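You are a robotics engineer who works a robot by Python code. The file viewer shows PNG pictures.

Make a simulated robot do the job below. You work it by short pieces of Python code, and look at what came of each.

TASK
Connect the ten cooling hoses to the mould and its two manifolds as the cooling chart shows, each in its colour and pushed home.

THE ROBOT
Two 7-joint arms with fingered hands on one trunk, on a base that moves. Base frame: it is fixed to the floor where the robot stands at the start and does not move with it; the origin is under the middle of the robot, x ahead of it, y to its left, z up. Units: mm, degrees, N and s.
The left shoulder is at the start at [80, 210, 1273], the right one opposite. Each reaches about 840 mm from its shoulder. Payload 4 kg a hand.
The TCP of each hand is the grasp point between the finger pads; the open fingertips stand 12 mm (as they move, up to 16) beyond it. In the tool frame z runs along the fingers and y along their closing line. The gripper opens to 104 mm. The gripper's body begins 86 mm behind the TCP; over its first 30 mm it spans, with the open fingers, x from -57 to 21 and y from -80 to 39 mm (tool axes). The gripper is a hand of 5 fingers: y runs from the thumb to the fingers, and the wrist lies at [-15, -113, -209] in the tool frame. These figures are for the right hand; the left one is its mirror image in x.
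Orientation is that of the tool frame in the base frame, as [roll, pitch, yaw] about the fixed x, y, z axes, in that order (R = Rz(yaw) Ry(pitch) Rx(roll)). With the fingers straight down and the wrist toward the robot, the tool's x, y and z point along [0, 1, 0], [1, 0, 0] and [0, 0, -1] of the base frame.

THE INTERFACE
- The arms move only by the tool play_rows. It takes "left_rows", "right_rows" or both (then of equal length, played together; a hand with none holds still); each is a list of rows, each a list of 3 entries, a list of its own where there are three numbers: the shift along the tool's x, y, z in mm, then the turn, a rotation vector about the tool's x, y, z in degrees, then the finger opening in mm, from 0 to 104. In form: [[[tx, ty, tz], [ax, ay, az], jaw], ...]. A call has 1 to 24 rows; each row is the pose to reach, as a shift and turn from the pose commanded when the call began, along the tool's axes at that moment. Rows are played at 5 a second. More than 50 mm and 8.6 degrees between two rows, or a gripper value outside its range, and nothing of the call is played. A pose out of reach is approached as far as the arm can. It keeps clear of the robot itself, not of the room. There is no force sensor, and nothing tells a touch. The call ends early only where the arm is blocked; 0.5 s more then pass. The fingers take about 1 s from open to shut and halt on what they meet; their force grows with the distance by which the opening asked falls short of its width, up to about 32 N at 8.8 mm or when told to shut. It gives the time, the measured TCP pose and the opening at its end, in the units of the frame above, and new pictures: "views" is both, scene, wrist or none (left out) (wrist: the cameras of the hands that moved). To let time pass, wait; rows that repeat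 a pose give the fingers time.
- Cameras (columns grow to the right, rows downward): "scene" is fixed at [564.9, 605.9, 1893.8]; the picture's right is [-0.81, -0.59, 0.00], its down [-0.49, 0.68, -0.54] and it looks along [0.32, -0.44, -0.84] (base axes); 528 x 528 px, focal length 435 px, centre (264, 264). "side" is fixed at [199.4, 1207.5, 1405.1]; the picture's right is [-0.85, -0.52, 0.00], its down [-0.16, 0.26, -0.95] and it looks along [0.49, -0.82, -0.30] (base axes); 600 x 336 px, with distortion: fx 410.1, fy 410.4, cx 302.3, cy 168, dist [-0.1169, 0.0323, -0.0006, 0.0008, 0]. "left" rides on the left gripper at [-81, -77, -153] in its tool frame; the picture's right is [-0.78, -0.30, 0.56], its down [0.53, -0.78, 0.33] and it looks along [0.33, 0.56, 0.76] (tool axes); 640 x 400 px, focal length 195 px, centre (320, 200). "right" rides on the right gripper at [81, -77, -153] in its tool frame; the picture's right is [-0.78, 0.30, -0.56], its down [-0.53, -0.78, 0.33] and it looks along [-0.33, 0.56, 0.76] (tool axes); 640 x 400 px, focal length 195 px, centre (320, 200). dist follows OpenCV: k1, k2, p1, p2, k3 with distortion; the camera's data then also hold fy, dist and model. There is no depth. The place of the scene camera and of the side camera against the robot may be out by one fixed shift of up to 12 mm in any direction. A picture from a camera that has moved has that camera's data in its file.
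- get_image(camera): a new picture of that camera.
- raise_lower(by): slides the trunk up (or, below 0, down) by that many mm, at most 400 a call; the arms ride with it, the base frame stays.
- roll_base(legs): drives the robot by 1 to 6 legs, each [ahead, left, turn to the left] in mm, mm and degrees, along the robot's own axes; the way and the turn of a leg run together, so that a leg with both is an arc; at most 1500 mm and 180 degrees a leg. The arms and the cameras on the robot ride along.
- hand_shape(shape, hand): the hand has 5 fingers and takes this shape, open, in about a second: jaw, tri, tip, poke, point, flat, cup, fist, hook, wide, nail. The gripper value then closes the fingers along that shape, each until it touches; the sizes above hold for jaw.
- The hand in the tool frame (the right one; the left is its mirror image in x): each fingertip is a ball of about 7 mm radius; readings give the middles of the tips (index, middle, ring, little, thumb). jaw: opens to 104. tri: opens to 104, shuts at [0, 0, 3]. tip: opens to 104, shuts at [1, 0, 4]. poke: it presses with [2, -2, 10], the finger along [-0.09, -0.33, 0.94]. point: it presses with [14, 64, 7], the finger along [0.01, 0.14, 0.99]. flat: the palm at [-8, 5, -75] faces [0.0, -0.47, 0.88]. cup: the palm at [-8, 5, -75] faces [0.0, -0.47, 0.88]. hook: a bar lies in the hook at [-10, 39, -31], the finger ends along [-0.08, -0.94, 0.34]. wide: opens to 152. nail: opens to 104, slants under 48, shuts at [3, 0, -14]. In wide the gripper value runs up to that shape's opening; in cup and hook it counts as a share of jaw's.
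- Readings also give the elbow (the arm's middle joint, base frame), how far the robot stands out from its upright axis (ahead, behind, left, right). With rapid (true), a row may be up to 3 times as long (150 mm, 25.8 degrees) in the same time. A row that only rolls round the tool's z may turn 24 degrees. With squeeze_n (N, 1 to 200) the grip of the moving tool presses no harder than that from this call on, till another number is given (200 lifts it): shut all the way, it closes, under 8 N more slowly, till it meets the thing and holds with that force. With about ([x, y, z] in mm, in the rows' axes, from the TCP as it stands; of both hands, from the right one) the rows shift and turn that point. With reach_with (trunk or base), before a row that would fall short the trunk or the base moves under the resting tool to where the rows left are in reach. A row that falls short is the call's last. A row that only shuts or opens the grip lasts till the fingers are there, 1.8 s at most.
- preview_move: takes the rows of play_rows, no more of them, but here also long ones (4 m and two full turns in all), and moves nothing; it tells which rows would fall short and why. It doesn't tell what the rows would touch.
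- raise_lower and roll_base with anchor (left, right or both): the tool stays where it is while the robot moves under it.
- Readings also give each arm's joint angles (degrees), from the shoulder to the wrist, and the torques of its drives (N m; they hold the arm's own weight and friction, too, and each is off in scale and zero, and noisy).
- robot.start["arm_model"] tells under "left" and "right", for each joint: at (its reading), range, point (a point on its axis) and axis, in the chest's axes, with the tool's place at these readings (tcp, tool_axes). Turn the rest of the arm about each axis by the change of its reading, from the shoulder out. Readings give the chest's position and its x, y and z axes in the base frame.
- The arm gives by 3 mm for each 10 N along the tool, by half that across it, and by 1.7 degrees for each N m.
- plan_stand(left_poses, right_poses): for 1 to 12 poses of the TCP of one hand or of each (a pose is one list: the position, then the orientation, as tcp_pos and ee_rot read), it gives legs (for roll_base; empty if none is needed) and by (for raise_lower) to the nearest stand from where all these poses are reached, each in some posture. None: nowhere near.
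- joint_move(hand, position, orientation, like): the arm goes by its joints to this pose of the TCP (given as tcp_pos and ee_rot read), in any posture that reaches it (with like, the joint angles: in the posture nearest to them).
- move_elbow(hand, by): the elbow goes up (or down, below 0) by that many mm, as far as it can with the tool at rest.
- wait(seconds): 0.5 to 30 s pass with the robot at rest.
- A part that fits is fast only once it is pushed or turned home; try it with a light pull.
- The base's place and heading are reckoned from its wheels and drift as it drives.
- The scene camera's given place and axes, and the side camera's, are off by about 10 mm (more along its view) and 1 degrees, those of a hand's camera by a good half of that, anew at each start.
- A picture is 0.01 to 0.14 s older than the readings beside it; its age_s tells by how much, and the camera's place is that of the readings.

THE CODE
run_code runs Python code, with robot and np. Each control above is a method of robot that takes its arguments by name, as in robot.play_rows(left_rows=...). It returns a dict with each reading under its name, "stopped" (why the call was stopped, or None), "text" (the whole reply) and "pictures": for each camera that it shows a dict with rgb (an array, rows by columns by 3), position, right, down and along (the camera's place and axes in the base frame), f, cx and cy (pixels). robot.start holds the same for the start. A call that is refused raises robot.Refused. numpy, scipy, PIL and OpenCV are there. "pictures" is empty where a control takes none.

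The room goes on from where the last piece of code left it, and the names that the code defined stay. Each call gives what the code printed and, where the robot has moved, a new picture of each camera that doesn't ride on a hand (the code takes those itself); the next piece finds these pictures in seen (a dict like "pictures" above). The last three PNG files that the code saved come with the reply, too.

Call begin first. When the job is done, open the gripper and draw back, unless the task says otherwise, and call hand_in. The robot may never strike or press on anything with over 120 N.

Request:
begin()

```text
The code runs in /workdir/runs/start0.
clock: 0.0
left_tcp_pos: [391.5, 242.6, 1047.7]
left_ee_rot: [-179.9, 0.0, 90.0]
left_gripper_width: 103.6
left_shape: jaw
left_fingertips: [[-5.6, 57.8, 3.3], [10.5, 58.3, 4.3], [28.2, 59.3, 0.1], [42.2, 57.5, -20.0], [0.4, -58.9, 2.4]]
left_joint angles: [19.1, 19.2, -6.1, 133.1, 10.7, -115.3, -4.9]
left_joint torques: [0.19, 7.21, 0.42, 2.68, 0.02, 0.9, -0.11]
left_elbow: [154.7, 240.1, 980.5]
right_tcp_pos: [538.1, -141.6, 1104.1]
right_ee_rot: [-179.9, 0.0, 90.0]
right_gripper_width: 103.5
right_shape: jaw
right_fingertips: [[5.5, 57.7, 3.5], [-11.5, 59.4, 3.8], [-28.2, 58.8, 0.0], [-42.5, 56.7, -18.9], [-0.3, -58.7, 1.6]]
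right_joint angles: [-30.8, 50.2, 28.6, 101.5, -25.0, -106.2, -12.0]
right_joint torques: [-0.23, 11.89, -2.61, 3.76, 0.18, 0.78, 0.13]
right_elbow: [261.7, -89.7, 1068.3]
trunk travel left (down, up): [-648.0, 192.0]
robot x, y, heading: [-0.8, -2.6, 0.1]
stands out: [615.0, 270.0, 305.0, 298.0]
chest position: [2.2, 1.5, 1272.7]
chest axes: [[1.0, 0.0, -0.0023], [0.0, 1.0, -0.0005], [0.0023, 0.0005, 1.0]]
at 0 s; pictures: scene, side
```

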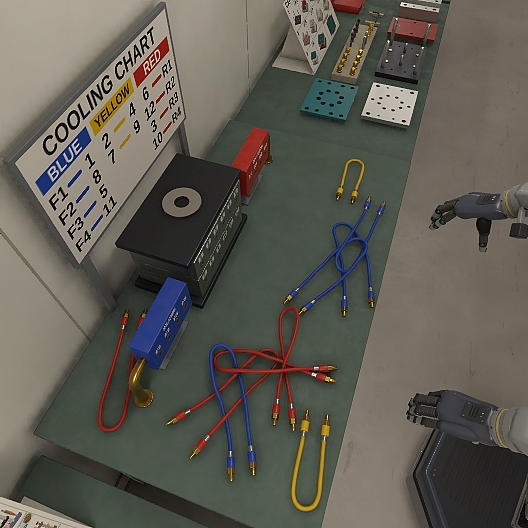

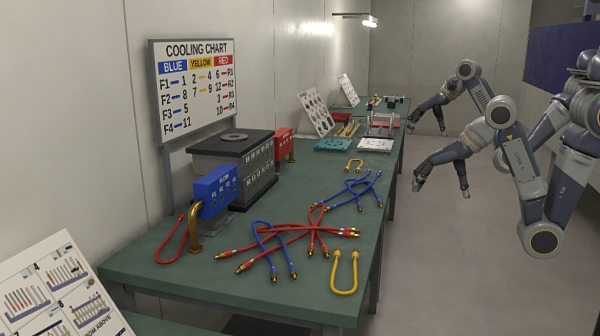

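```python
import numpy as np, cv2, json, time
from PIL import Image
print(robot.start.keys())
for k,v in robot.start.items():
    if k not in ('pictures','text'): print(k, v)
for c,p in robot.start['pictures'].items():
    print(c, {k:v for k,v in p.items() if k!='rgb'})
def save(rgb,name,s=2,box=None):
    im=Image.fromarray(rgb)
    if box: im=im.crop(box)
    im=im.resize((int(im.width*s),int(im.height*s)),Image.LANCZOS)
    im.save(name)
save(robot.start['pictures']['scene']['rgb'],'a.png',2.5)
L=robot.get_image(camera='left'); R=robot.get_image(camera='right')
print(L.keys())
save(L['pictures']['left']['rgb'],'b.png',2)
save(R['pictures']['right']['rgb'],'c.png',2)
print({k:v for k,v in L['pictures']['left'].items() if k!='rgb'})
```

```text
dict_keys(['stopped', 'text', 'clock', 'left_tcp_pos', 'left_ee_rot', 'left_gripper_width', 'left_shape', 'left_fingertips', 'left_joint angles', 'left_joint torques', 'left_elbow', 'right_tcp_pos', 'right_ee_rot', 'right_gripper_width', 'right_shape', 'right_fingertips', 'right_joint angles', 'right_joint torques', 'right_elbow', 'trunk travel left (down, up)', 'robot x, y, heading', 'stands out', 'chest position', 'chest axes', 'pictures', 'arm_model'])
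stopped None
clock 0.0
left_tcp_pos [391.5, 242.6, 1047.7]
left_ee_rot [-179.9, 0.0, 90.0]
left_gripper_width 103.6
left_shape jaw
left_fingertips [[-5.6, 57.8, 3.3], [10.5, 58.3, 4.3], [28.2, 59.3, 0.1], [42.2, 57.5, -20.0], [0.4, -58.9, 2.4]]
left_joint angles [19.1, 19.2, -6.1, 133.1, 10.7, -115.3, -4.9]
left_joint torques [0.19, 7.21, 0.42, 2.68, 0.02, 0.9, -0.11]
left_elbow [154.7, 240.1, 980.5]
right_tcp_pos [538.1, -141.6, 1104.1]
right_ee_rot [-179.9, 0.0, 90.0]
right_gripper_width 103.5
right_shape jaw
right_fingertips [[5.5, 57.7, 3.5], [-11.5, 59.4, 3.8], [-28.2, 58.8, 0.0], [-42.5, 56.7, -18.9], [-0.3, -58.7, 1.6]]
right_joint angles [-30.8, 50.2, 28.6, 101.5, -25.0, -106.2, -12.0]
right_joint torques [-0.23, 11.89, -2.61, 3.76, 0.18, 0.78, 0.13]
right_elbow [261.7, -89.7, 1068.3]
trunk travel left (down, up) [-648.0, 192.0]
robot x, y, heading [-0.8, -2.6, 0.1]
stands out [615.0, 270.0, 305.0, 298.0]
chest position [2.2, 1.5, 1272.7]
chest axes [[1.0, 0.0, -0.0023], [0.0, 1.0, -0.0005], [0.0023, 0.0005, 1.0]]
arm_model {'left': {'at': [19.14, 19.2, -6.11, 133.1, 10.66, -115.32, -4.94], 'range': [[-107.0, 107.0], [-66.0, 124.0], [-147.0, 147.0], [2.0, 147.0], [-164.0, 164.0], [-115.0, 115.0], [-172.0, 172.0]], 'point': [[76.9, 209.3, 70.4], [77.0, 209.3, 0.4], [105.2, 219.1, -84.5], [152.5, 237.7, -289.3], [179.4, 240.7, -195.0], [273.0, 256.5, -14.4], [315.3, 256.5, -70.2]], 'axis': [[-0.0023, -0.0005, 1.0], [0.328, -0.9447, 0.0003], [-0.3129, -0.1084, 0.9436], [0.2313, -0.9723, -0.035], [-0.4588, -0.0773, -0.8852], [0.0686, -0.9963, 0.0515], [-0.6045, -0.0005, 0.7966]], 'slides': [False, False, False, False, False, False, False], 'tcp': [387.1, 241.6, -223.3], 'tool_axes': [[0.0, 1.0, 0.0006], [1.0, 0.0, 0.0034], [0.0034, 0.0006, -1.0]]}, 'right': {'at': [-30.76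, 50.24, 28.64, 101.46, -24.98, -106.17, -12.04], 'range': [[-107.0, 107.0], [-66.0, 124.0], [-147.0, 147.0], [2.0, 147.0], [-164.0, 164.0], [-115.0, 115.0], [-172.0, 172.0]], 'point': [[76.9, -210.7, 70.2], [77.0, -210.7, 0.2], [136.6, -175.3, -57.2], [261.2, -90.1, -204.7], [301.0, -116.6, -119.1], [419.2, -157.6, 42.0], [461.6, -157.6, -13.8]], 'axis': [[0.0023, 0.0005, -1.0], [0.5114, -0.8594, 0.0007], [0.6621, 0.3935, -0.6378], [0.1862, -0.9108, -0.3685], [0.5798, -0.2009, 0.7896], [-0.1662, -0.9779, -0.1268], [0.6046, 0.0005, -0.7965]], 'slides': [False, False, False, False, False, False, False], 'tcp': [533.4, -142.5, -166.8], 'tool_axes': [[0.0001, 1.0, 0.0007], [1.0, -0.0001, 0.0035], [0.0035, 0.0007, -1.0]]}}
scene {'position': array([ 564.9,  605.9, 1893.8]), 'right': array([-0.8105, -0.5858,  0.    ]), 'down': array([-0.4915,  0.68  , -0.544 ]), 'along': array([ 0.3187, -0.4409, -0.8391]), 'f': 435.0, 'cx': 264.0, 'cy': 264.0, 'age_s': 0.112}
right {'position': array([ 460.3,  -59.4, 1256.3]), 'right': array([ 0.2963, -0.7755,  0.5575]), 'down': array([-0.7769, -0.5353, -0.3317]), 'along': array([ 0.5557, -0.3347, -0.7611]), 'f': 195.2, 'cx': 320.0, 'cy': 200.0, 'age_s': 0.121}
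left {'position': array([ 315.4,  161.1, 1200.3]), 'right': array([-0.2962, -0.7765, -0.5562]), 'down': array([-0.7772,  0.5344, -0.3322]), 'along': array([ 0.5551,  0.3339, -0.7618]), 'f': 195.2, 'cx': 320.0, 'cy': 200.0, 'age_s': 0.117}
side {'position': array([ 199.4, 1207.5, 1405.1]), 'right': array([-0.8548, -0.5189,  0.    ]), 'down': array([-0.1562,  0.2574, -0.9536]), 'along': array([ 0.4948, -0.8152, -0.3011]), 'f': 410.1, 'cx': 302.3, 'cy': 168.0, 'fy': 410.4, 'dist': array([-0.1169,  0.0323, -0.0006,  0.0008,  0.    ]), 'model': 'radial', 'age_s': 0.115}
dict_keys(['stopped', 'text', 'taken', 'pictures'])
{'position': array([ 315.4,  161.1, 1200.3]), 'right': array([-0.2962, -0.7765, -0.5562]), 'down': array([-0.7772,  0.5344, -0.3322]), 'along': array([ 0.5551,  0.3339, -0.7618]), 'f': 195.2, 'cx': 320.0, 'cy': 200.0, 'age_s': 0.117}
at 0 s; pictures: a.png, b.png, c.png
```

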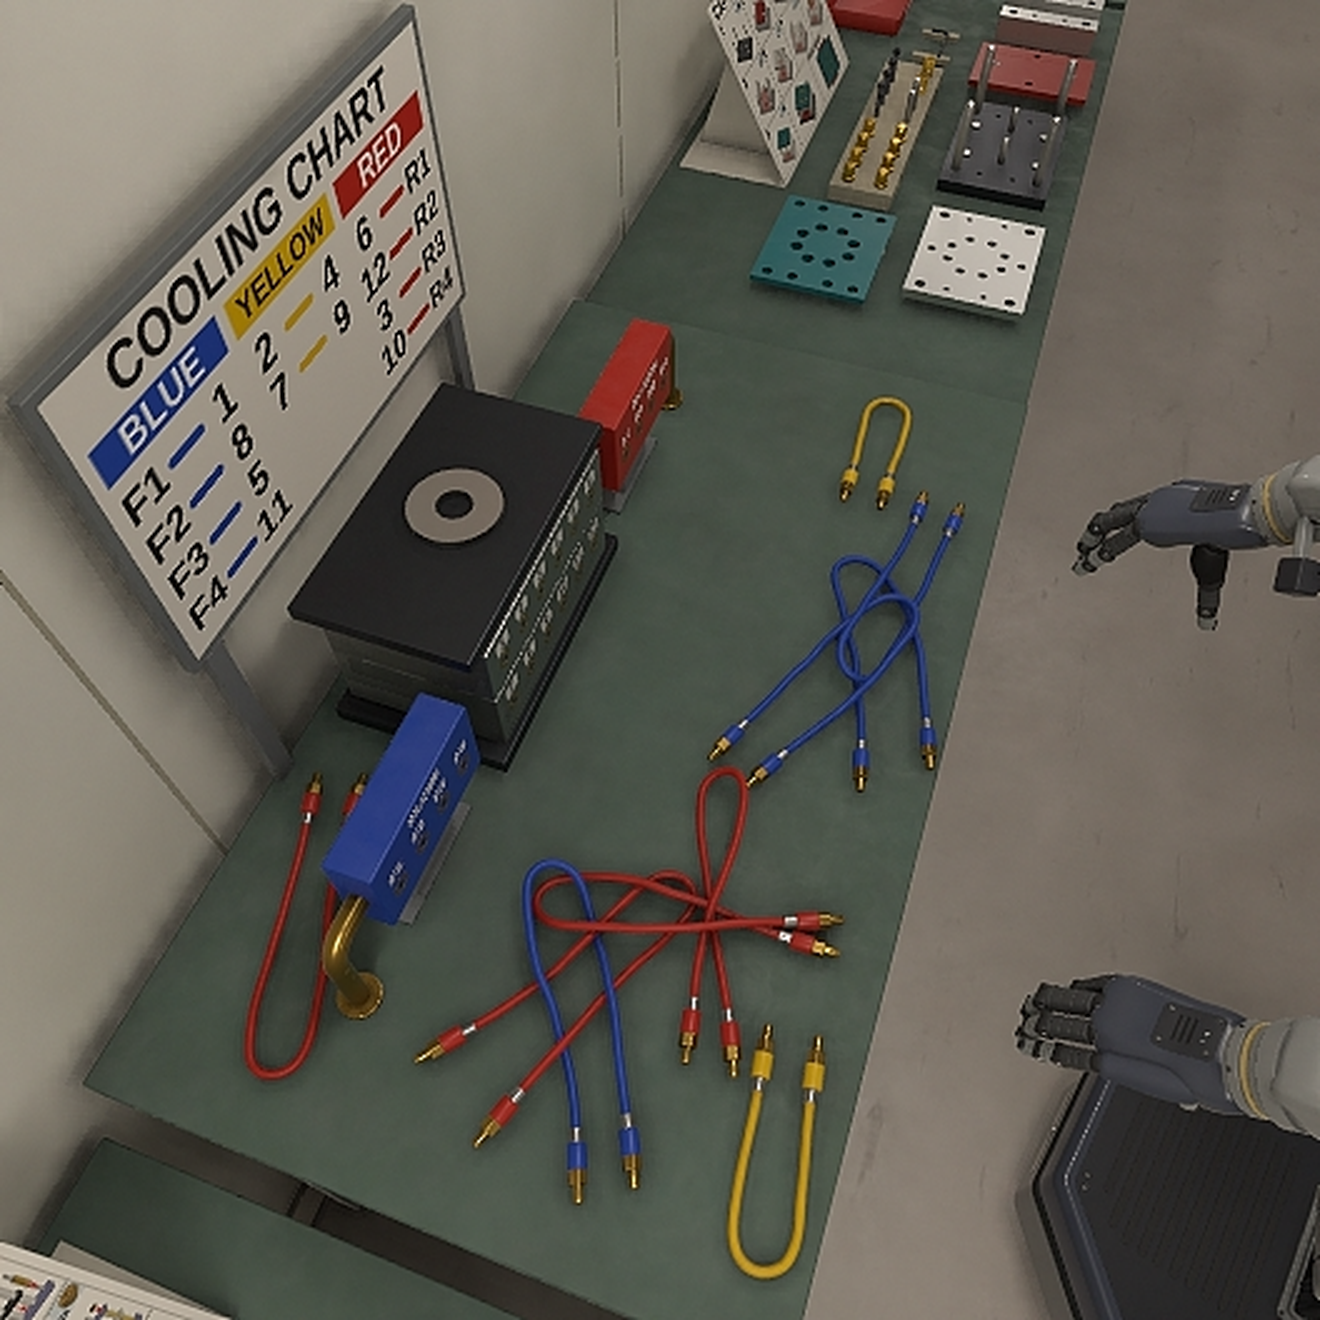

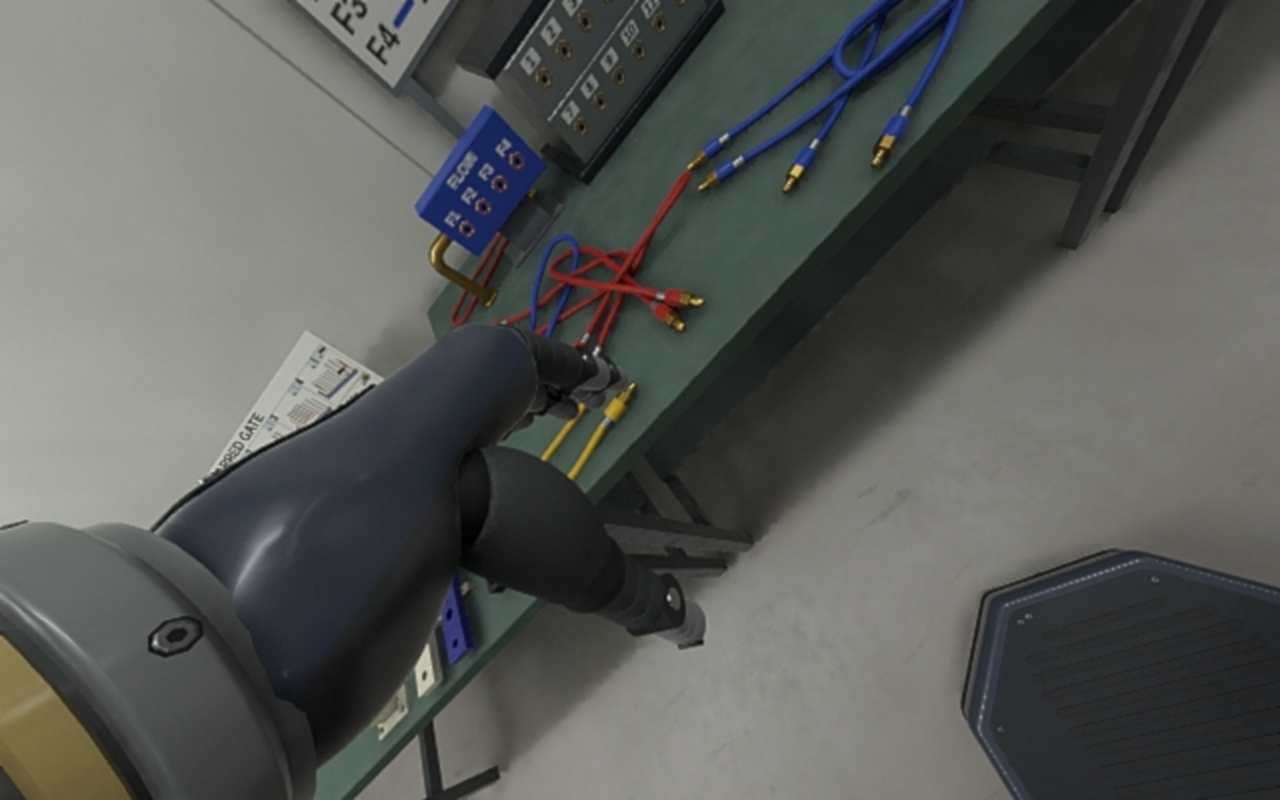

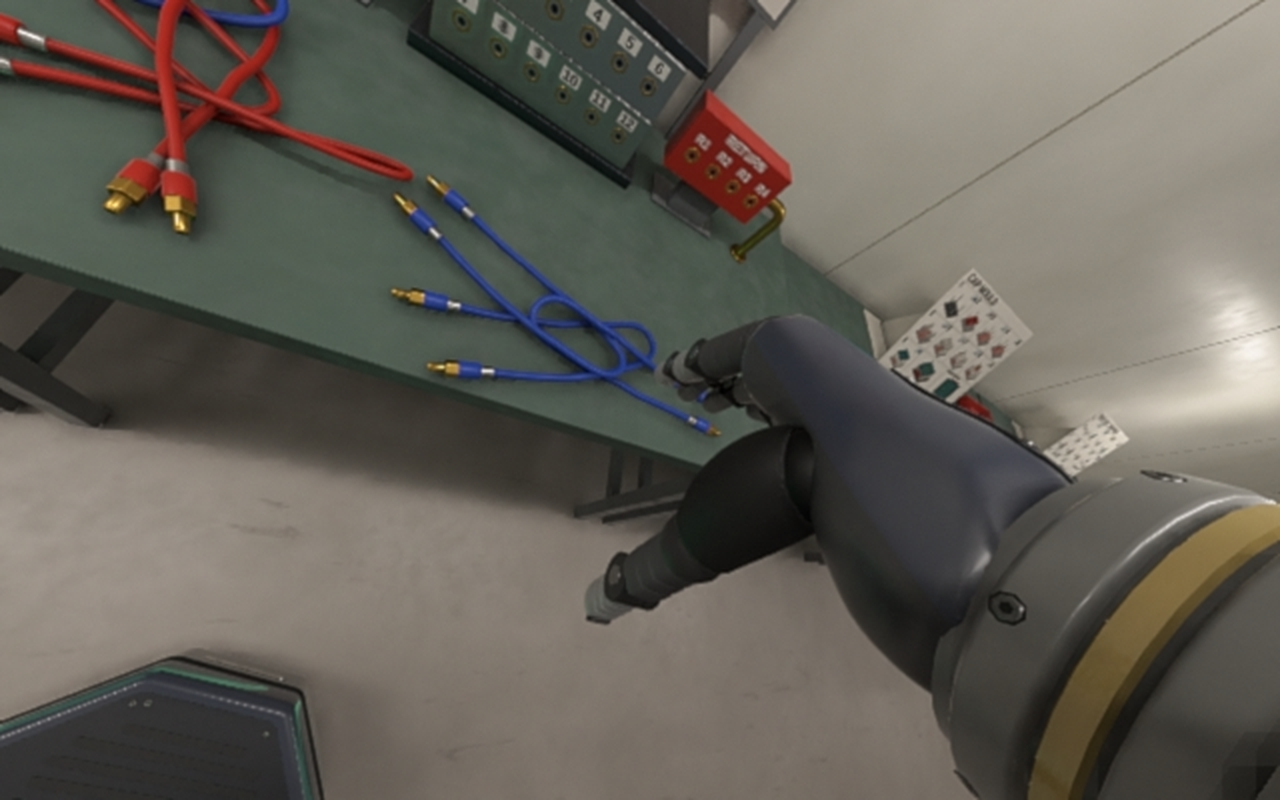

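```python
import datetime
from scipy.spatial.transform import Rotation as Rot
np.set_printoptions(precision=1,suppress=True,linewidth=160)
P0=robot.start['pictures']
def ray(p,u,v):
    if 'dist' in p and p['dist'] is not None:
        K=np.array([[p['f'],0,p['cx']],[0,p.get('fy',p['f']),p['cy']],[0,0,1]])
        x,y=cv2.undistortPoints(np.array([[[u,v]]],float),K,np.array(p['dist']))[0,0]
    else:
        x=(u-p['cx'])/p['f']; y=(v-p['cy'])/p['f']
    d=np.array(p['along'])+x*np.array(p['right'])+y*np.array(p['down'])
    return np.array(p['position'],float), d/np.linalg.norm(d)
def proj(p,X):
    X=np.atleast_2d(X)-np.array(p['position'])
    z=X@np.array(p['along']); x=X@np.array(p['right'])/z; y=X@np.array(p['down'])/z
    if 'dist' in p and p['dist'] is not None:
        k1,k2,p1,p2,k3=p['dist']; r2=x*x+y*y; s=1+k1*r2+k2*r2*r2+k3*r2**3
        x,y=x*s+2*p1*x*y+p2*(r2+2*x*x), y*s+p1*(r2+2*y*y)+2*p2*x*y
    return np.stack([p['cx']+p['f']*x,p['cy']+p.get('fy',p['f'])*y],-1).squeeze()
def tri(rays):
    A=np.zeros((3,3));b=np.zeros(3)
    for o,d in rays:
        M=np.eye(3)-np.outer(d,d);A+=M;b+=M@o
    X=np.linalg.solve(A,b)
    return X,[round(float(np.linalg.norm(np.cross(X-o,d))),1) for o,d in rays]
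def onz(p,u,v,z):
    o,d=ray(p,u,v); return o+d*(z-o[2])/d[2]
save(P0['side']['rgb'],'a.png',4,(130,20,430,320))
# triangulate some
sc,sd,lf,rt=P0['scene'],P0['side'],P0['left'],P0['right']
print(tri([ray(sc,712/2.5,760/2.5),ray(lf,689/2,168/2),ray(rt,430/2,177/2)]))
print(tri([ray(sc,860/2.5,792/2.5),ray(lf,785/2,191/2),ray(rt,391/2,292/2)]))
print(tri([ray(sc,930/2.5,769/2.5),ray(lf,875/2,167/2),ray(rt,429/2,367/2)]))
print(tri([ray(sc,845/2.5,919/2.5),ray(lf,704/2,301/2),ray(rt,182/2,233/2)]))
save(sc['rgb'],'b.png',6,(150,290,360,520))
save(sc['rgb'],'c.png',6,(250,140,420,340))
```

```text
(array([844.6, 121.7, 853.9]), [9.1, 5.6, 3.7])
(array([692. ,  61.8, 850.4]), [6.0, 7.1, 1.5])
(array([644.3,  -9.1, 845.7]), [6.3, 7.5, 1.5])
(array([633.6, 196. , 850.7]), [2.1, 3.0, 1.3])
at 0 s; pictures: a.png, b.png, c.png
```

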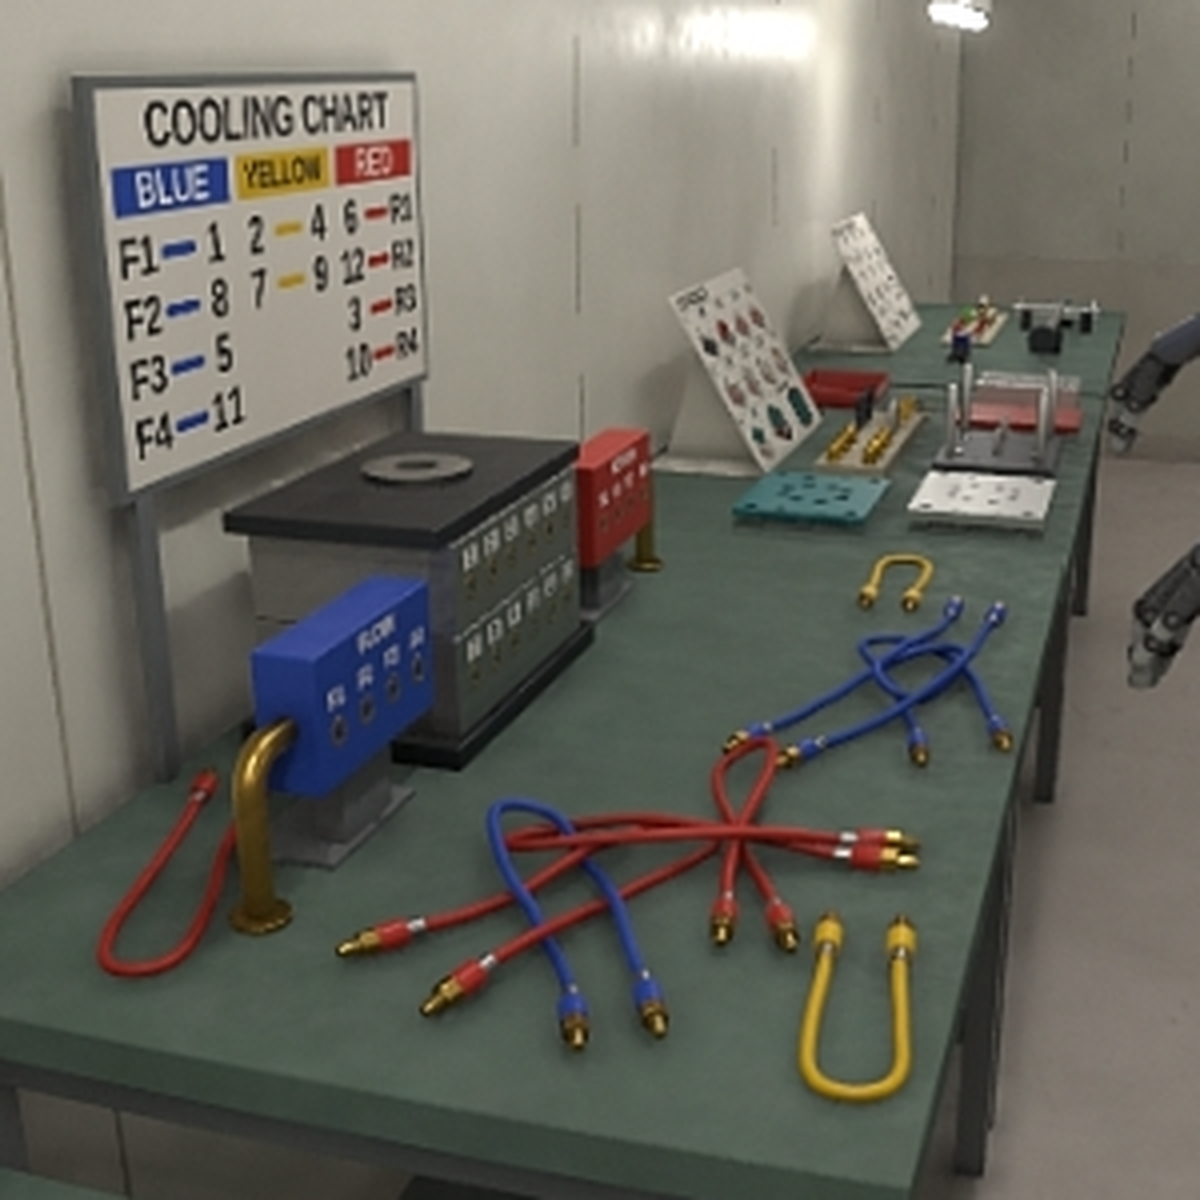

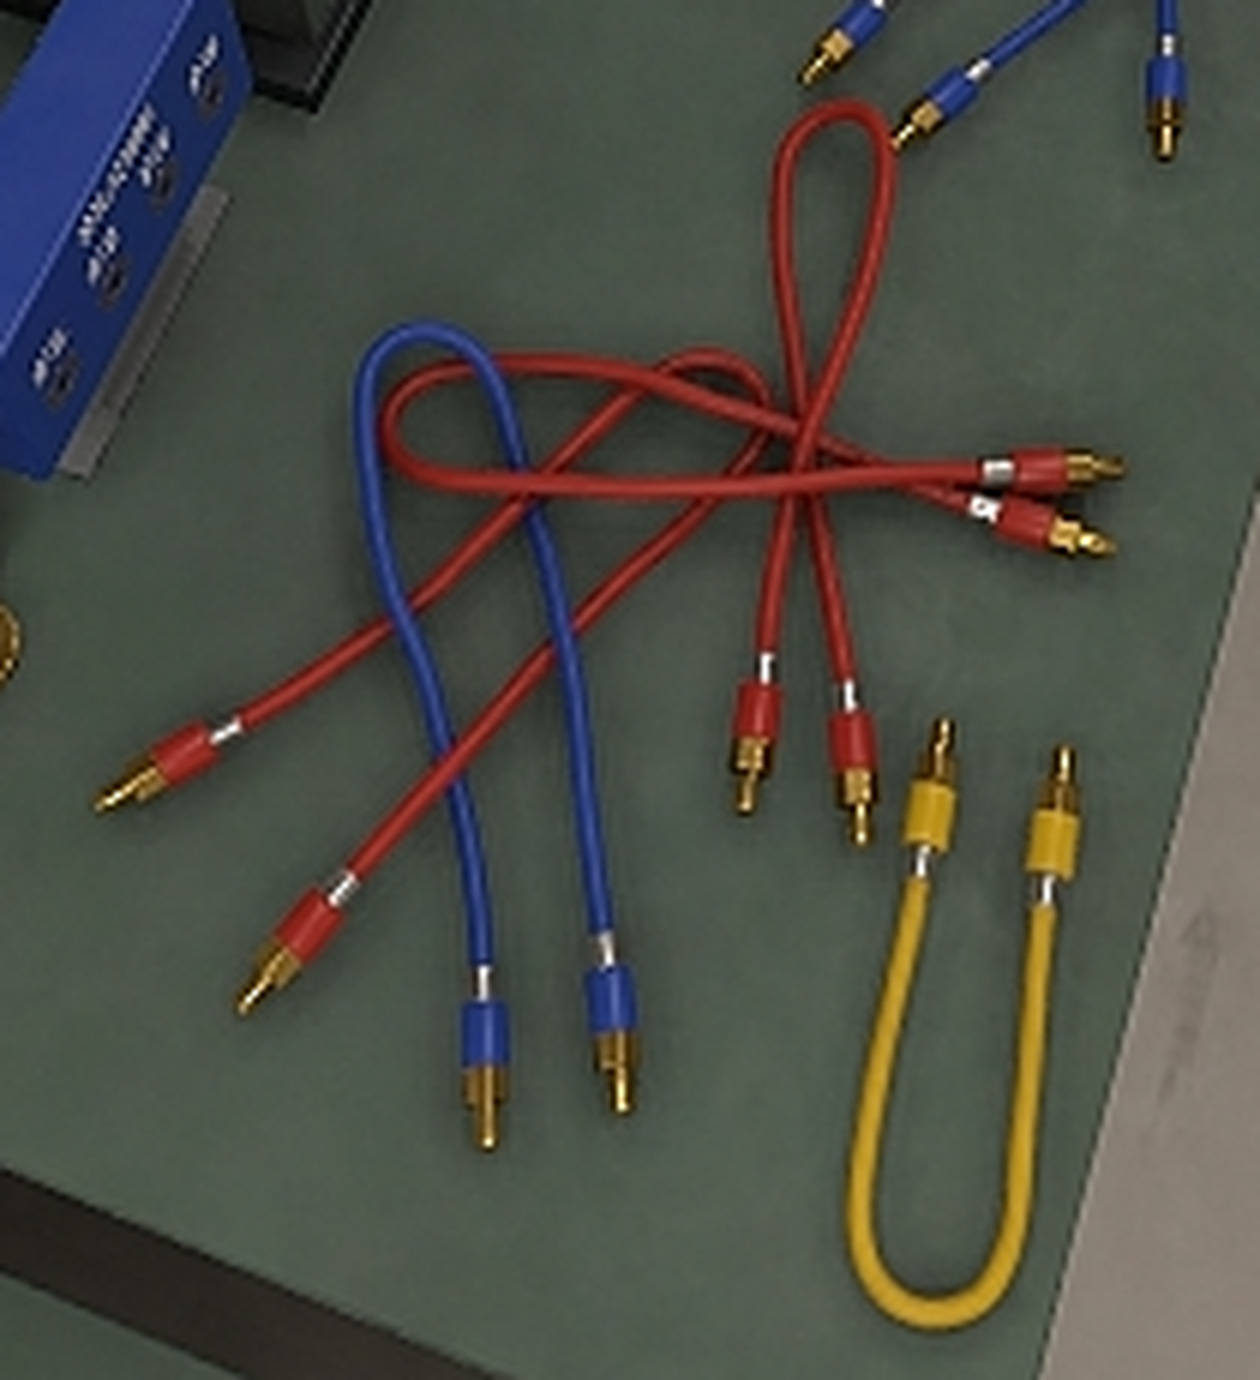

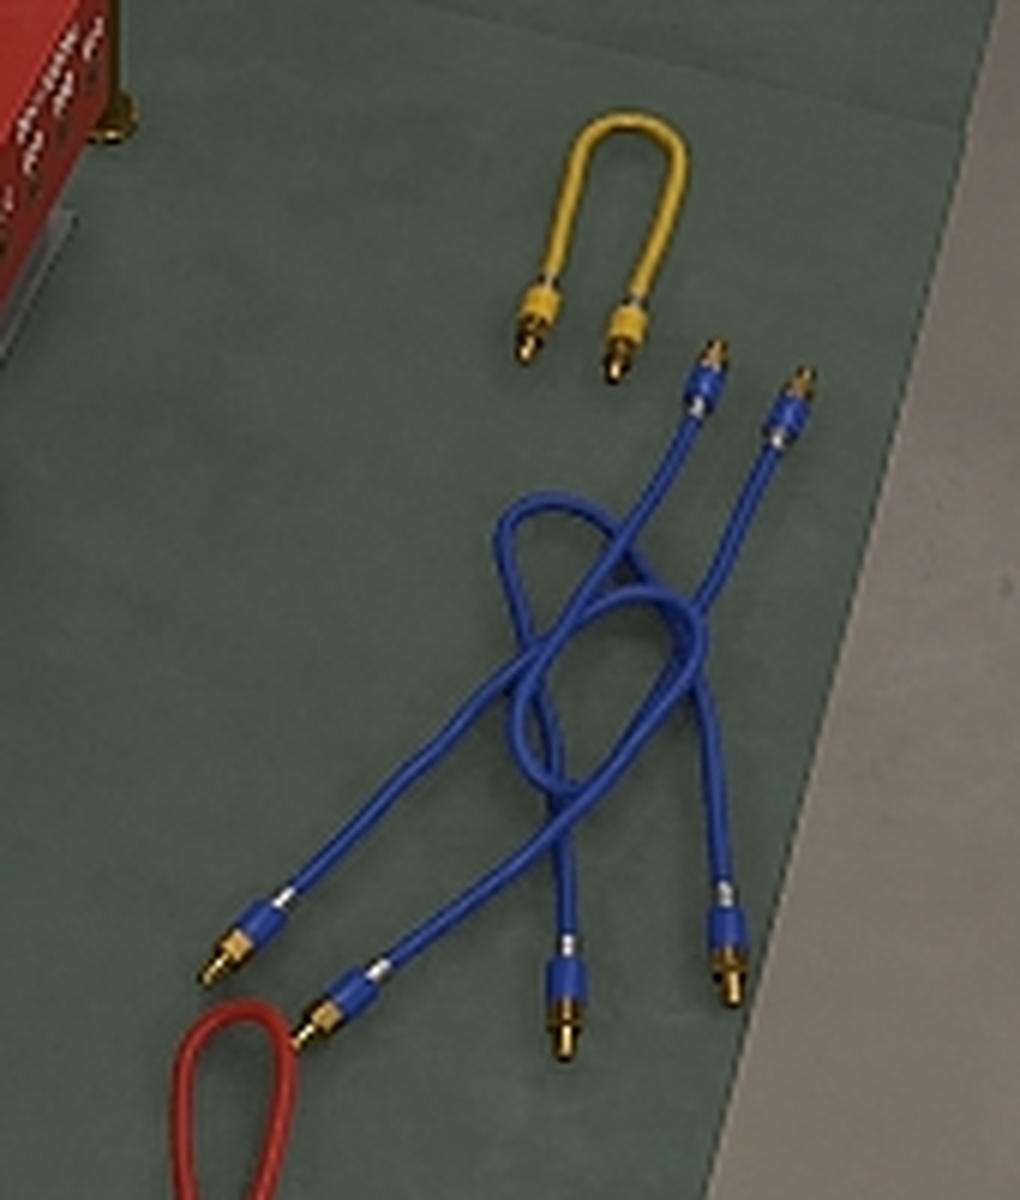

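```python
def ortho(p,z,x0=300,x1=1500,y0=-700,y1=800,s=0.9,grid=100):
    H=int((x1-x0)*s);W=int((y1-y0)*s)
    xs=x1-np.arange(H)/s; ys=y1-np.arange(W)/s
    X,Y=np.meshgrid(xs,ys,indexing='ij')
    uv=proj(p,np.stack([X.ravel(),Y.ravel(),np.full(X.size,z)],1)).reshape(H,W,2).astype(np.float32)
    im=cv2.remap(p['rgb'],uv[...,0],uv[...,1],cv2.INTER_CUBIC).copy()
    for x in range(int(np.ceil(x0/grid)*grid),int(x1)+1,grid):
        r=int((x1-x)*s); cv2.line(im,(0,r),(12,r),(255,255,255),1); cv2.putText(im,str(x),(14,r+4),0,0.4,(255,255,255),1)
        for y in range(int(np.ceil(y0/grid)*grid),int(y1)+1,grid):
            cv2.drawMarker(im,(int((y1-y)*s),r),(255,255,255),cv2.MARKER_CROSS,5,1)
    for y in range(int(np.ceil(y0/grid)*grid),int(y1)+1,grid):
        c=int((y1-y)*s); cv2.putText(im,str(y),(c-12,12),0,0.4,(255,255,255),1)
    return im
Image.fromarray(ortho(sc,848)).save('a.png')
for nm,a,b in [('7',(581,127),(461,20)),('8',(600,101),(499,47)),('9',(620,76),(533,72)),('10',(640,50),(564,95)),('11',(660,24),(593,116)),('3',(585,20),(556,10))]:
    print(nm,tri([ray(lf,a[0]/2,a[1]/2),ray(rt,b[0]/2,b[1]/2)]))
for nm,a,b,c in [('F1',(466,229),(399,882),(339,729)),('F2',(483,207),(421,840),(366,708)),('F3',(499,184),(442,801),(392,688)),('F4',(516,160),(463,762),(418,669))]:
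    print(nm,tri([ray(lf,a[0]/2,a[1]/2),ray(sc,b[0]/2.5,b[1]/2.5),ray(sd,130+c[0]/4,20+c[1]/4)]))
for nm,a,b in [('R1',(692,155),(623,452)),('R4',(751,202),(661,389))]:
    print(nm,tri([ray(rt,a[0]/2,a[1]/2),ray(sc,b[0]/2.5,b[1]/2.5)]))
```

```text
7 (array([1042.6,  209.5,  914.9]), [2.1, 2.1])
8 (array([1054.3,  162.8,  916.5]), [2.0, 2.0])
9 (array([1066.6,  117.3,  916.1]), [1.4, 1.4])
10 (array([1077.5,   72.1,  916.6]), [1.3, 1.3])
11 (array([1092.8,   27.4,  915.4]), [1.2, 1.2])
3 (array([1065.6,  117. ,  997.4]), [3.5, 3.5])
F1 (array([958.7, 441.6, 972.3]), [2.9, 10.0, 8.7])
F2 (array([971.2, 399.7, 971. ]), [3.0, 10.1, 8.6])
F3 (array([982.4, 358.6, 971.3]), [3.1, 10.5, 8.6])
F4 (array([993.6, 316. , 971.5]), [3.3, 10.8, 8.8])
R1 (array([1138. , -115.9,  948.4]), [10.8, 10.8])
R4 (array([1167.5, -240.8,  946.2]), [18.1, 18.1])
at 0 s; pictures: a.png
```

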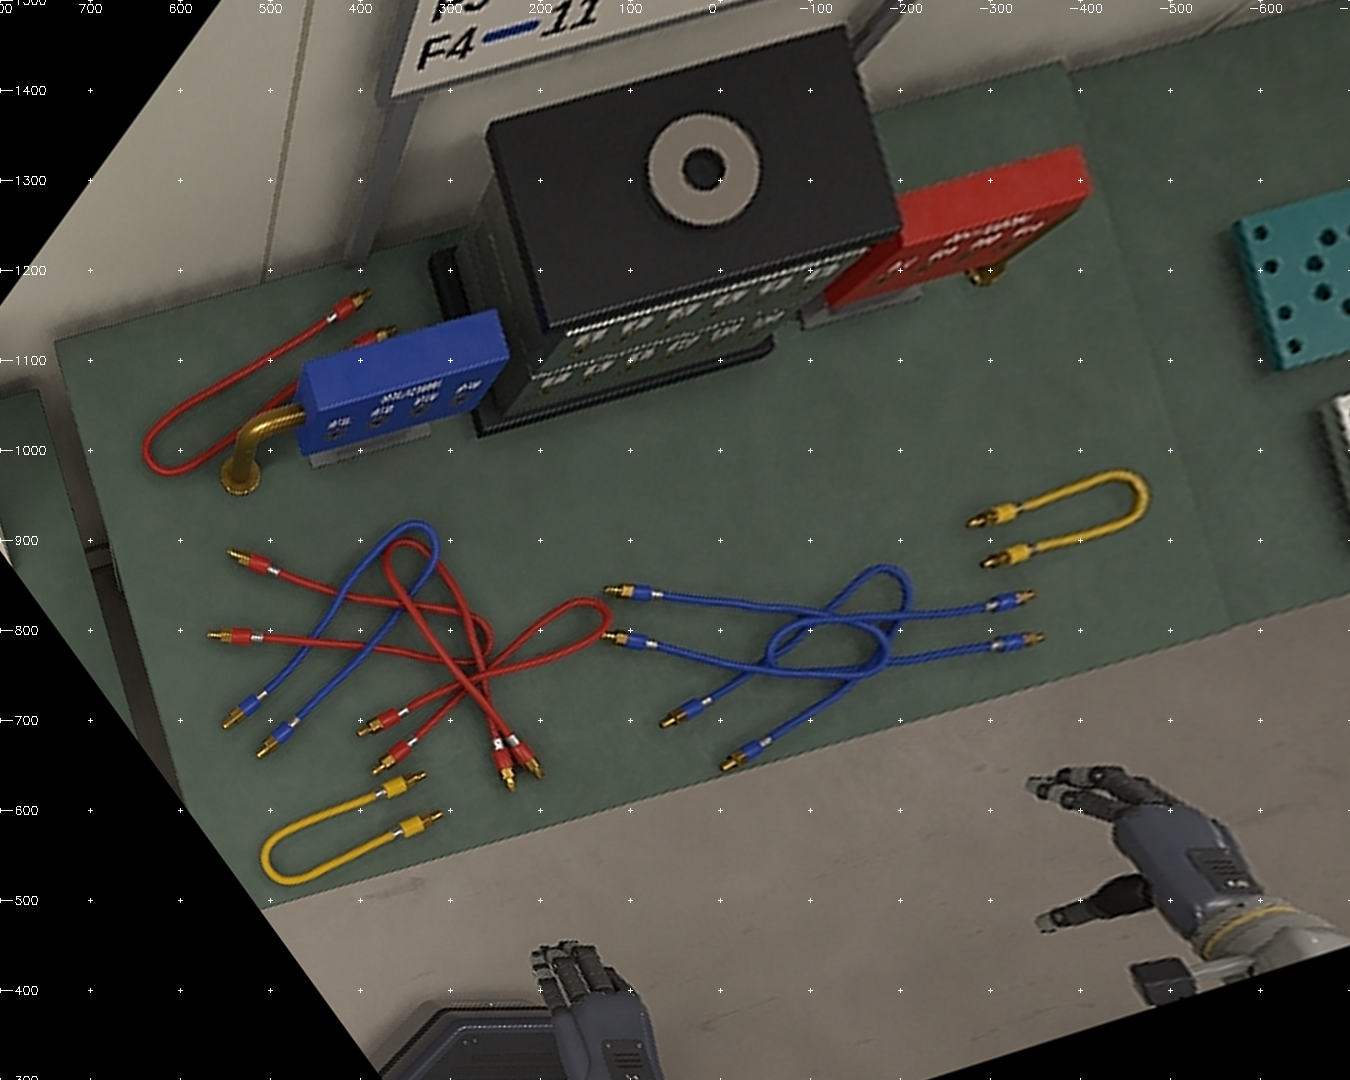

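```python
S={}
def upd(r):
    for k,v in r.items():
        if k not in('pictures','text'): S[k]=v
    return r
upd(robot.start)
ims=[]
for sh in ['tri','tip','nail','jaw']:
    r=upd(robot.hand_shape(shape=sh,hand='right'))
    print(sh,'open',r['right_gripper_width'],r['right_fingertips'])
    for w in (40,18):
        r=upd(robot.play_rows(right_rows=[[[0,0,0],[0,0,0],w]]*2,views='both' if w==18 else 'none'))
        print(sh,w,r['right_gripper_width'],r['right_fingertips'])
    a=cv2.resize(r['pictures']['right']['rgb'][100:340,240:480],(360,360),interpolation=cv2.INTER_CUBIC)
    b=cv2.resize(r['pictures']['scene']['rgb'][170:260,425:515],(360,360),interpolation=cv2.INTER_CUBIC)
    s_=robot.get_image(camera='side')['pictures']['side']['rgb']
    c=cv2.resize(s_[70:160,390:480],(360,360),interpolation=cv2.INTER_CUBIC)
    ims.append(np.vstack([a,b,c]))
Image.fromarray(np.hstack(ims)).save('a.png')
print(r['text'])
```

```text
tri open 102.0 [[7.9, 57.8, 3.1], [-9.1, 59.0, 4.0], [-24.8, -7.9, -49.9], [-36.2, -8.9, -55.8], [-0.3, -58.7, 1.6]]
tri 40 39.2 [[8.1, 27.2, 3.7], [-7.1, 27.3, 2.9], [-24.8, -7.3, -55.0], [-36.6, -7.3, -61.8], [-0.3, -27.2, 2.7]]
tri 18 16.5 [[9.3, 16.1, 3.9], [-8.9, 15.8, 3.4], [-24.8, -7.3, -55.0], [-36.5, -8.1, -60.7], [0.1, -16.1, 3.5]]
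tip open 100.0 [[1.1, 54.7, 3.3], [-9.2, -4.0, -43.3], [-24.8, -7.3, -55.0], [-36.5, -8.1, -60.7], [0.2, -59.1, 2.3]]
tip 40 36.8 [[-0.1, 25.9, 4.3], [-8.9, -3.0, -46.9], [-25.0, -6.9, -56.3], [-35.9, -7.9, -61.4], [-0.8, -27.1, 3.5]]
tip 18 16.4 [[1.6, 15.2, 3.6], [-8.9, -3.0, -46.9], [-25.0, -6.9, -56.3], [-35.9, -7.9, -61.4], [0.0, -16.9, 2.8]]
nail open 98.2 [[-0.5, 57.4, 1.9], [-8.9, -3.0, -46.9], [-24.8, -6.8, -54.9], [-35.9, -7.9, -61.4], [-0.2, -57.8, 1.9]]
nail 40 40.6 [[1.4, 27.1, -14.3], [-8.9, -3.0, -46.9], [-24.8, -6.8, -54.9], [-36.6, -7.8, -61.2], [0.3, -27.8, -15.3]]
nail 18 17.3 [[2.6, 15.9, -12.4], [-8.9, -3.0, -46.9], [-24.8, -6.8, -54.9], [-35.8, -8.0, -61.6], [2.6, -16.2, -15.2]]
jaw open 95.6 [[5.6, 56.2, 3.8], [-12.7, 53.6, 5.4], [-27.7, 54.6, 0.9], [-42.0, 47.9, -14.2], [0.2, -58.3, 2.3]]
jaw 40 40.3 [[6.3, 27.8, 4.0], [-10.4, 27.0, 3.6], [-27.3, 27.8, -0.3], [-42.1, 29.0, -11.7], [0.1, -27.9, 3.3]]
jaw 18 15.9 [[5.6, 15.0, 4.1], [-11.1, 16.5, 4.5], [-27.8, 17.5, -0.8], [-43.1, 18.7, -12.0], [0.4, -16.4, 3.3]]
clock: 17.6
left_tcp_pos: [391.8, 242.5, 1048.1]
left_ee_rot: [-179.9, 0.1, 90.0]
left_gripper_width: 103.6
left_shape: jaw
left_fingertips: [[-5.6, 57.8, 3.3], [10.5, 58.3, 4.3], [28.2, 59.3, 0.1], [42.2, 57.5, -20.0], [0.4, -58.9, 2.4]]
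left_joint angles: [19.1, 19.4, -6.1, 133.0, 10.7, -115.5, -4.9]
left_joint torques: [0.21, 7.08, 0.64, 2.54, 0.01, 0.91, -0.09]
left_elbow: [157.2, 233.9, 983.3]
right_tcp_pos: [536.6, -140.7, 1103.7]
right_ee_rot: [-179.9, 0.0, 90.0]
right_gripper_width: 15.9
right_shape: jaw
right_fingertips: [[5.6, 15.0, 4.1], [-11.1, 16.5, 4.5], [-27.8, 17.5, -0.8], [-43.1, 18.7, -12.0], [0.4, -16.4, 3.3]]
right_joint angles: [-30.7, 50.3, 28.6, 101.7, -25.1, -106.5, -12.1]
right_joint torques: [-0.02, 11.91, -2.59, 3.55, 0.14, 0.79, 0.12]
right_elbow: [262.8, -93.6, 1067.2]
right joints allow a turn about the tool's z of: [140.0, -150.0]
trunk travel left (down, up): [-648.0, 192.0]
robot x, y, heading: [-0.8, -2.6, 0.1]
stands out: [592.0, 270.0, 305.0, 298.0]
chest position: [2.1, 1.5, 1272.7]
chest axes: [[1.0, 0.0, -0.0023], [0.0, 1.0, -0.0005], [0.0023, 0.0005, 1.0]]
at 18 s; pictures: scene, side, a.png
```

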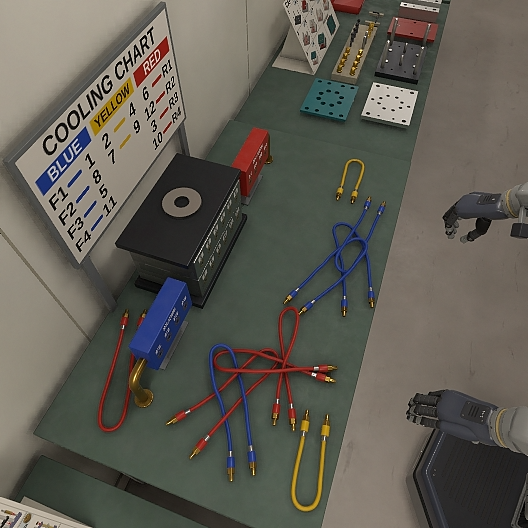

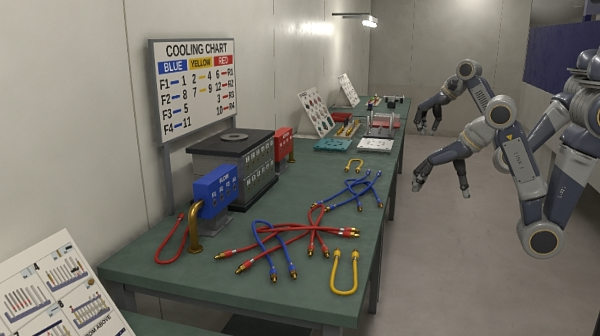

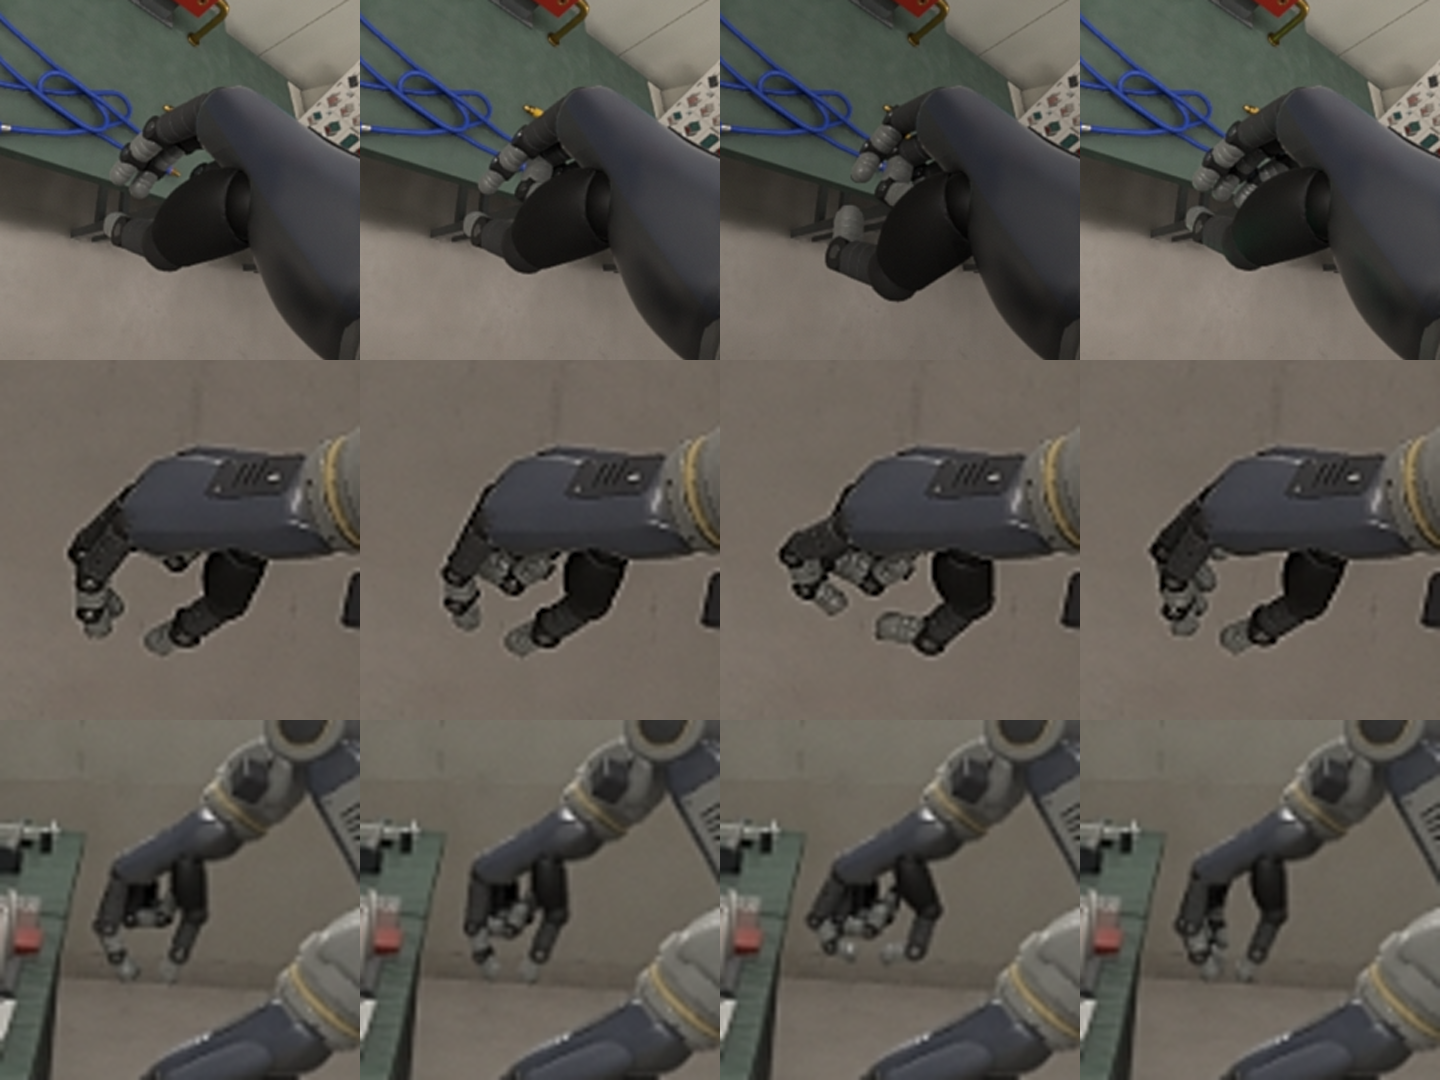

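```python
ang=np.radians(15.3)
RT=np.array([[np.cos(ang),-np.sin(ang),0],[np.sin(ang),np.cos(ang),0],[0,0,1]])
def uv_(X): return np.asarray(X)@RT
print('base corner',tri([ray(lf,1120/2,552/2),ray(rt,190/2,655/2)]), tri([ray(lf,985/2,592/2),ray(sc,1020/2.5,1195/2.5)]))
for z in (100,200,300): print(z,onz(lf,1120/2,552/2,z),onz(lf,985/2,592/2,z),onz(lf,962/2,710/2,z),onz(rt,190/2,655/2,z),onz(rt,302/2,685/2,z),onz(sc,1018/2.5,1195/2.5,z))
print('legs',uv_(onz(lf,1070/2,247/2,0)),uv_(onz(lf,1112/2,210/2,0)),uv_(onz(lf,750/2,543/2,0)),uv_(onz(lf,725/2,568/2,0)),uv_(onz(rt,108/2,422/2,0)),uv_(onz(rt,578/2,515/2,0)))
print('edge',uv_(onz(sc,803/2.5,1318/2.5,840)),uv_(onz(sc,1027/2.5,400/2.5,840)),uv_(onz(sc,85/2.5,1083/2.5,840)))
sdp=seen['side']; save(sdp['rgb'],'a.png',2.4)
```

```text
base corner (array([307.5,  15.9, 604.9]), [35.6, 35.6]) (array([236.4,  85.3, -20.1]), [2.8, 2.8])
100 [ 237.4 -127.2  100. ] [246.4  91.6 100. ] [ 88.3 248.4 100. ] [251.   90.1 100. ] [ 251.8 -101.5  100. ] [257.1 120.9 100. ]
200 [ 244.5 -101.   200. ] [252.6  97.9 200. ] [109.  240.5 200. ] [269.1  77.2 200. ] [269.8 -97.8 200. ] [274.3 148.  200. ]
300 [251.6 -74.8 300. ] [258.9 104.2 300. ] [129.6 232.5 300. ] [287.2  64.3 300. ] [287.8 -94.2 300. ] [291.4 175.  300. ]
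legs [ 657.1 -743.6    0. ] [ 654.8 -857.9    0. ] [649.5 361.2   0. ] [644.9 469.5   0. ] [662.4 342.6   0. ] [ 657.  -748.9    0. ]
edge [605.2 363.  840. ] [ 623.8 -777.   840. ] [1278.   417.2  840. ]
at 18 s; pictures: a.png
```

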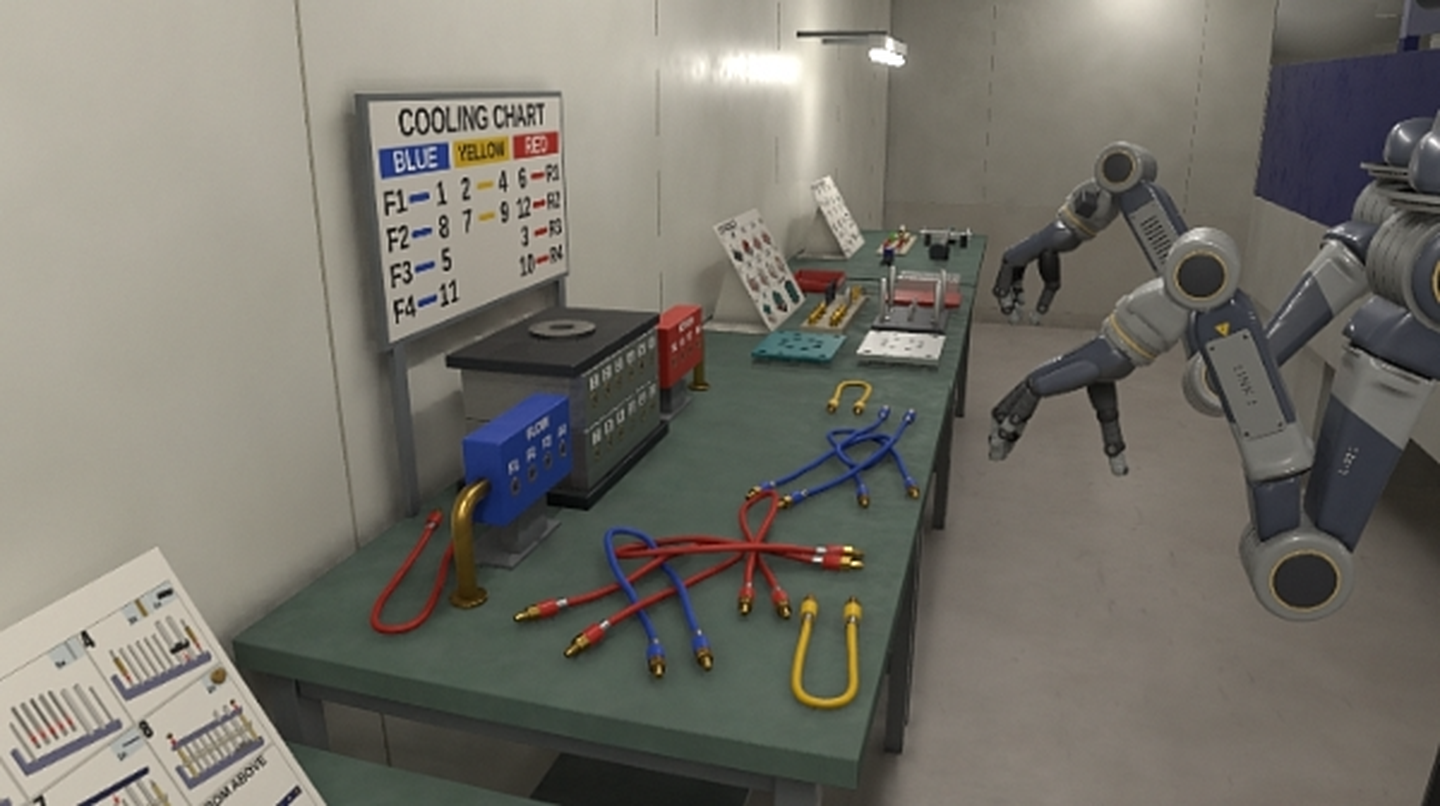

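```python
r=upd(robot.raise_lower(by=100))
tgt=RT@np.array([315,-185,0])
r=upd(robot.roll_base(legs=[[0,0,15.2],[315,-185,0]]))
print(r['text'])
for h in('left','right'):
    save(robot.get_image(camera=h)['pictures'][h]['rgb'],h+'.png',2)
```

```text
clock: 23.3
left_tcp_pos: [666.8, 241.7, 1146.4]
left_ee_rot: [-179.8, -0.1, 105.0]
left_gripper_width: 103.6
left_shape: jaw
left_fingertips: [[-5.6, 57.8, 3.3], [10.5, 58.3, 4.3], [28.2, 59.3, 0.1], [42.2, 57.5, -20.0], [0.4, -58.9, 2.4]]
left_joint angles: [18.9, 19.3, -5.9, 133.2, 10.6, -115.6, -4.9]
left_joint torques: [0.46, 6.5, 0.72, 2.88, 0.06, 0.83, -0.12]
left_elbow: [439.1, 175.9, 1082.2]
right_tcp_pos: [906.7, -92.2, 1204.2]
right_ee_rot: [-179.9, 0.0, 105.0]
right_gripper_width: 17.3
right_shape: jaw
right_fingertips: [[5.8, 16.1, 3.5], [-11.1, 16.5, 4.5], [-27.8, 17.5, -0.8], [-43.1, 18.7, -12.0], [0.3, -16.7, 2.7]]
right_joint angles: [-30.8, 50.3, 28.7, 101.8, -25.1, -106.5, -12.2]
right_joint torques: [-0.67, 11.28, -2.62, 3.83, 0.15, 0.68, 0.07]
right_elbow: [626.3, -112.6, 1169.4]
trunk travel left (down, up): [-747.0, 93.0]
robot x, y, heading: [348.9, -92.8, 14.9]
stands out: [593.0, 270.0, 305.0, 298.0]
chest position: [352.9, -92.2, 1372.6]
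chest axes: [[0.9659, 0.2587, -0.0027], [-0.2587, 0.9659, -0.0003], [0.0026, 0.001, 1.0]]
at 23 s; pictures: scene, side, left.png, right.png
```

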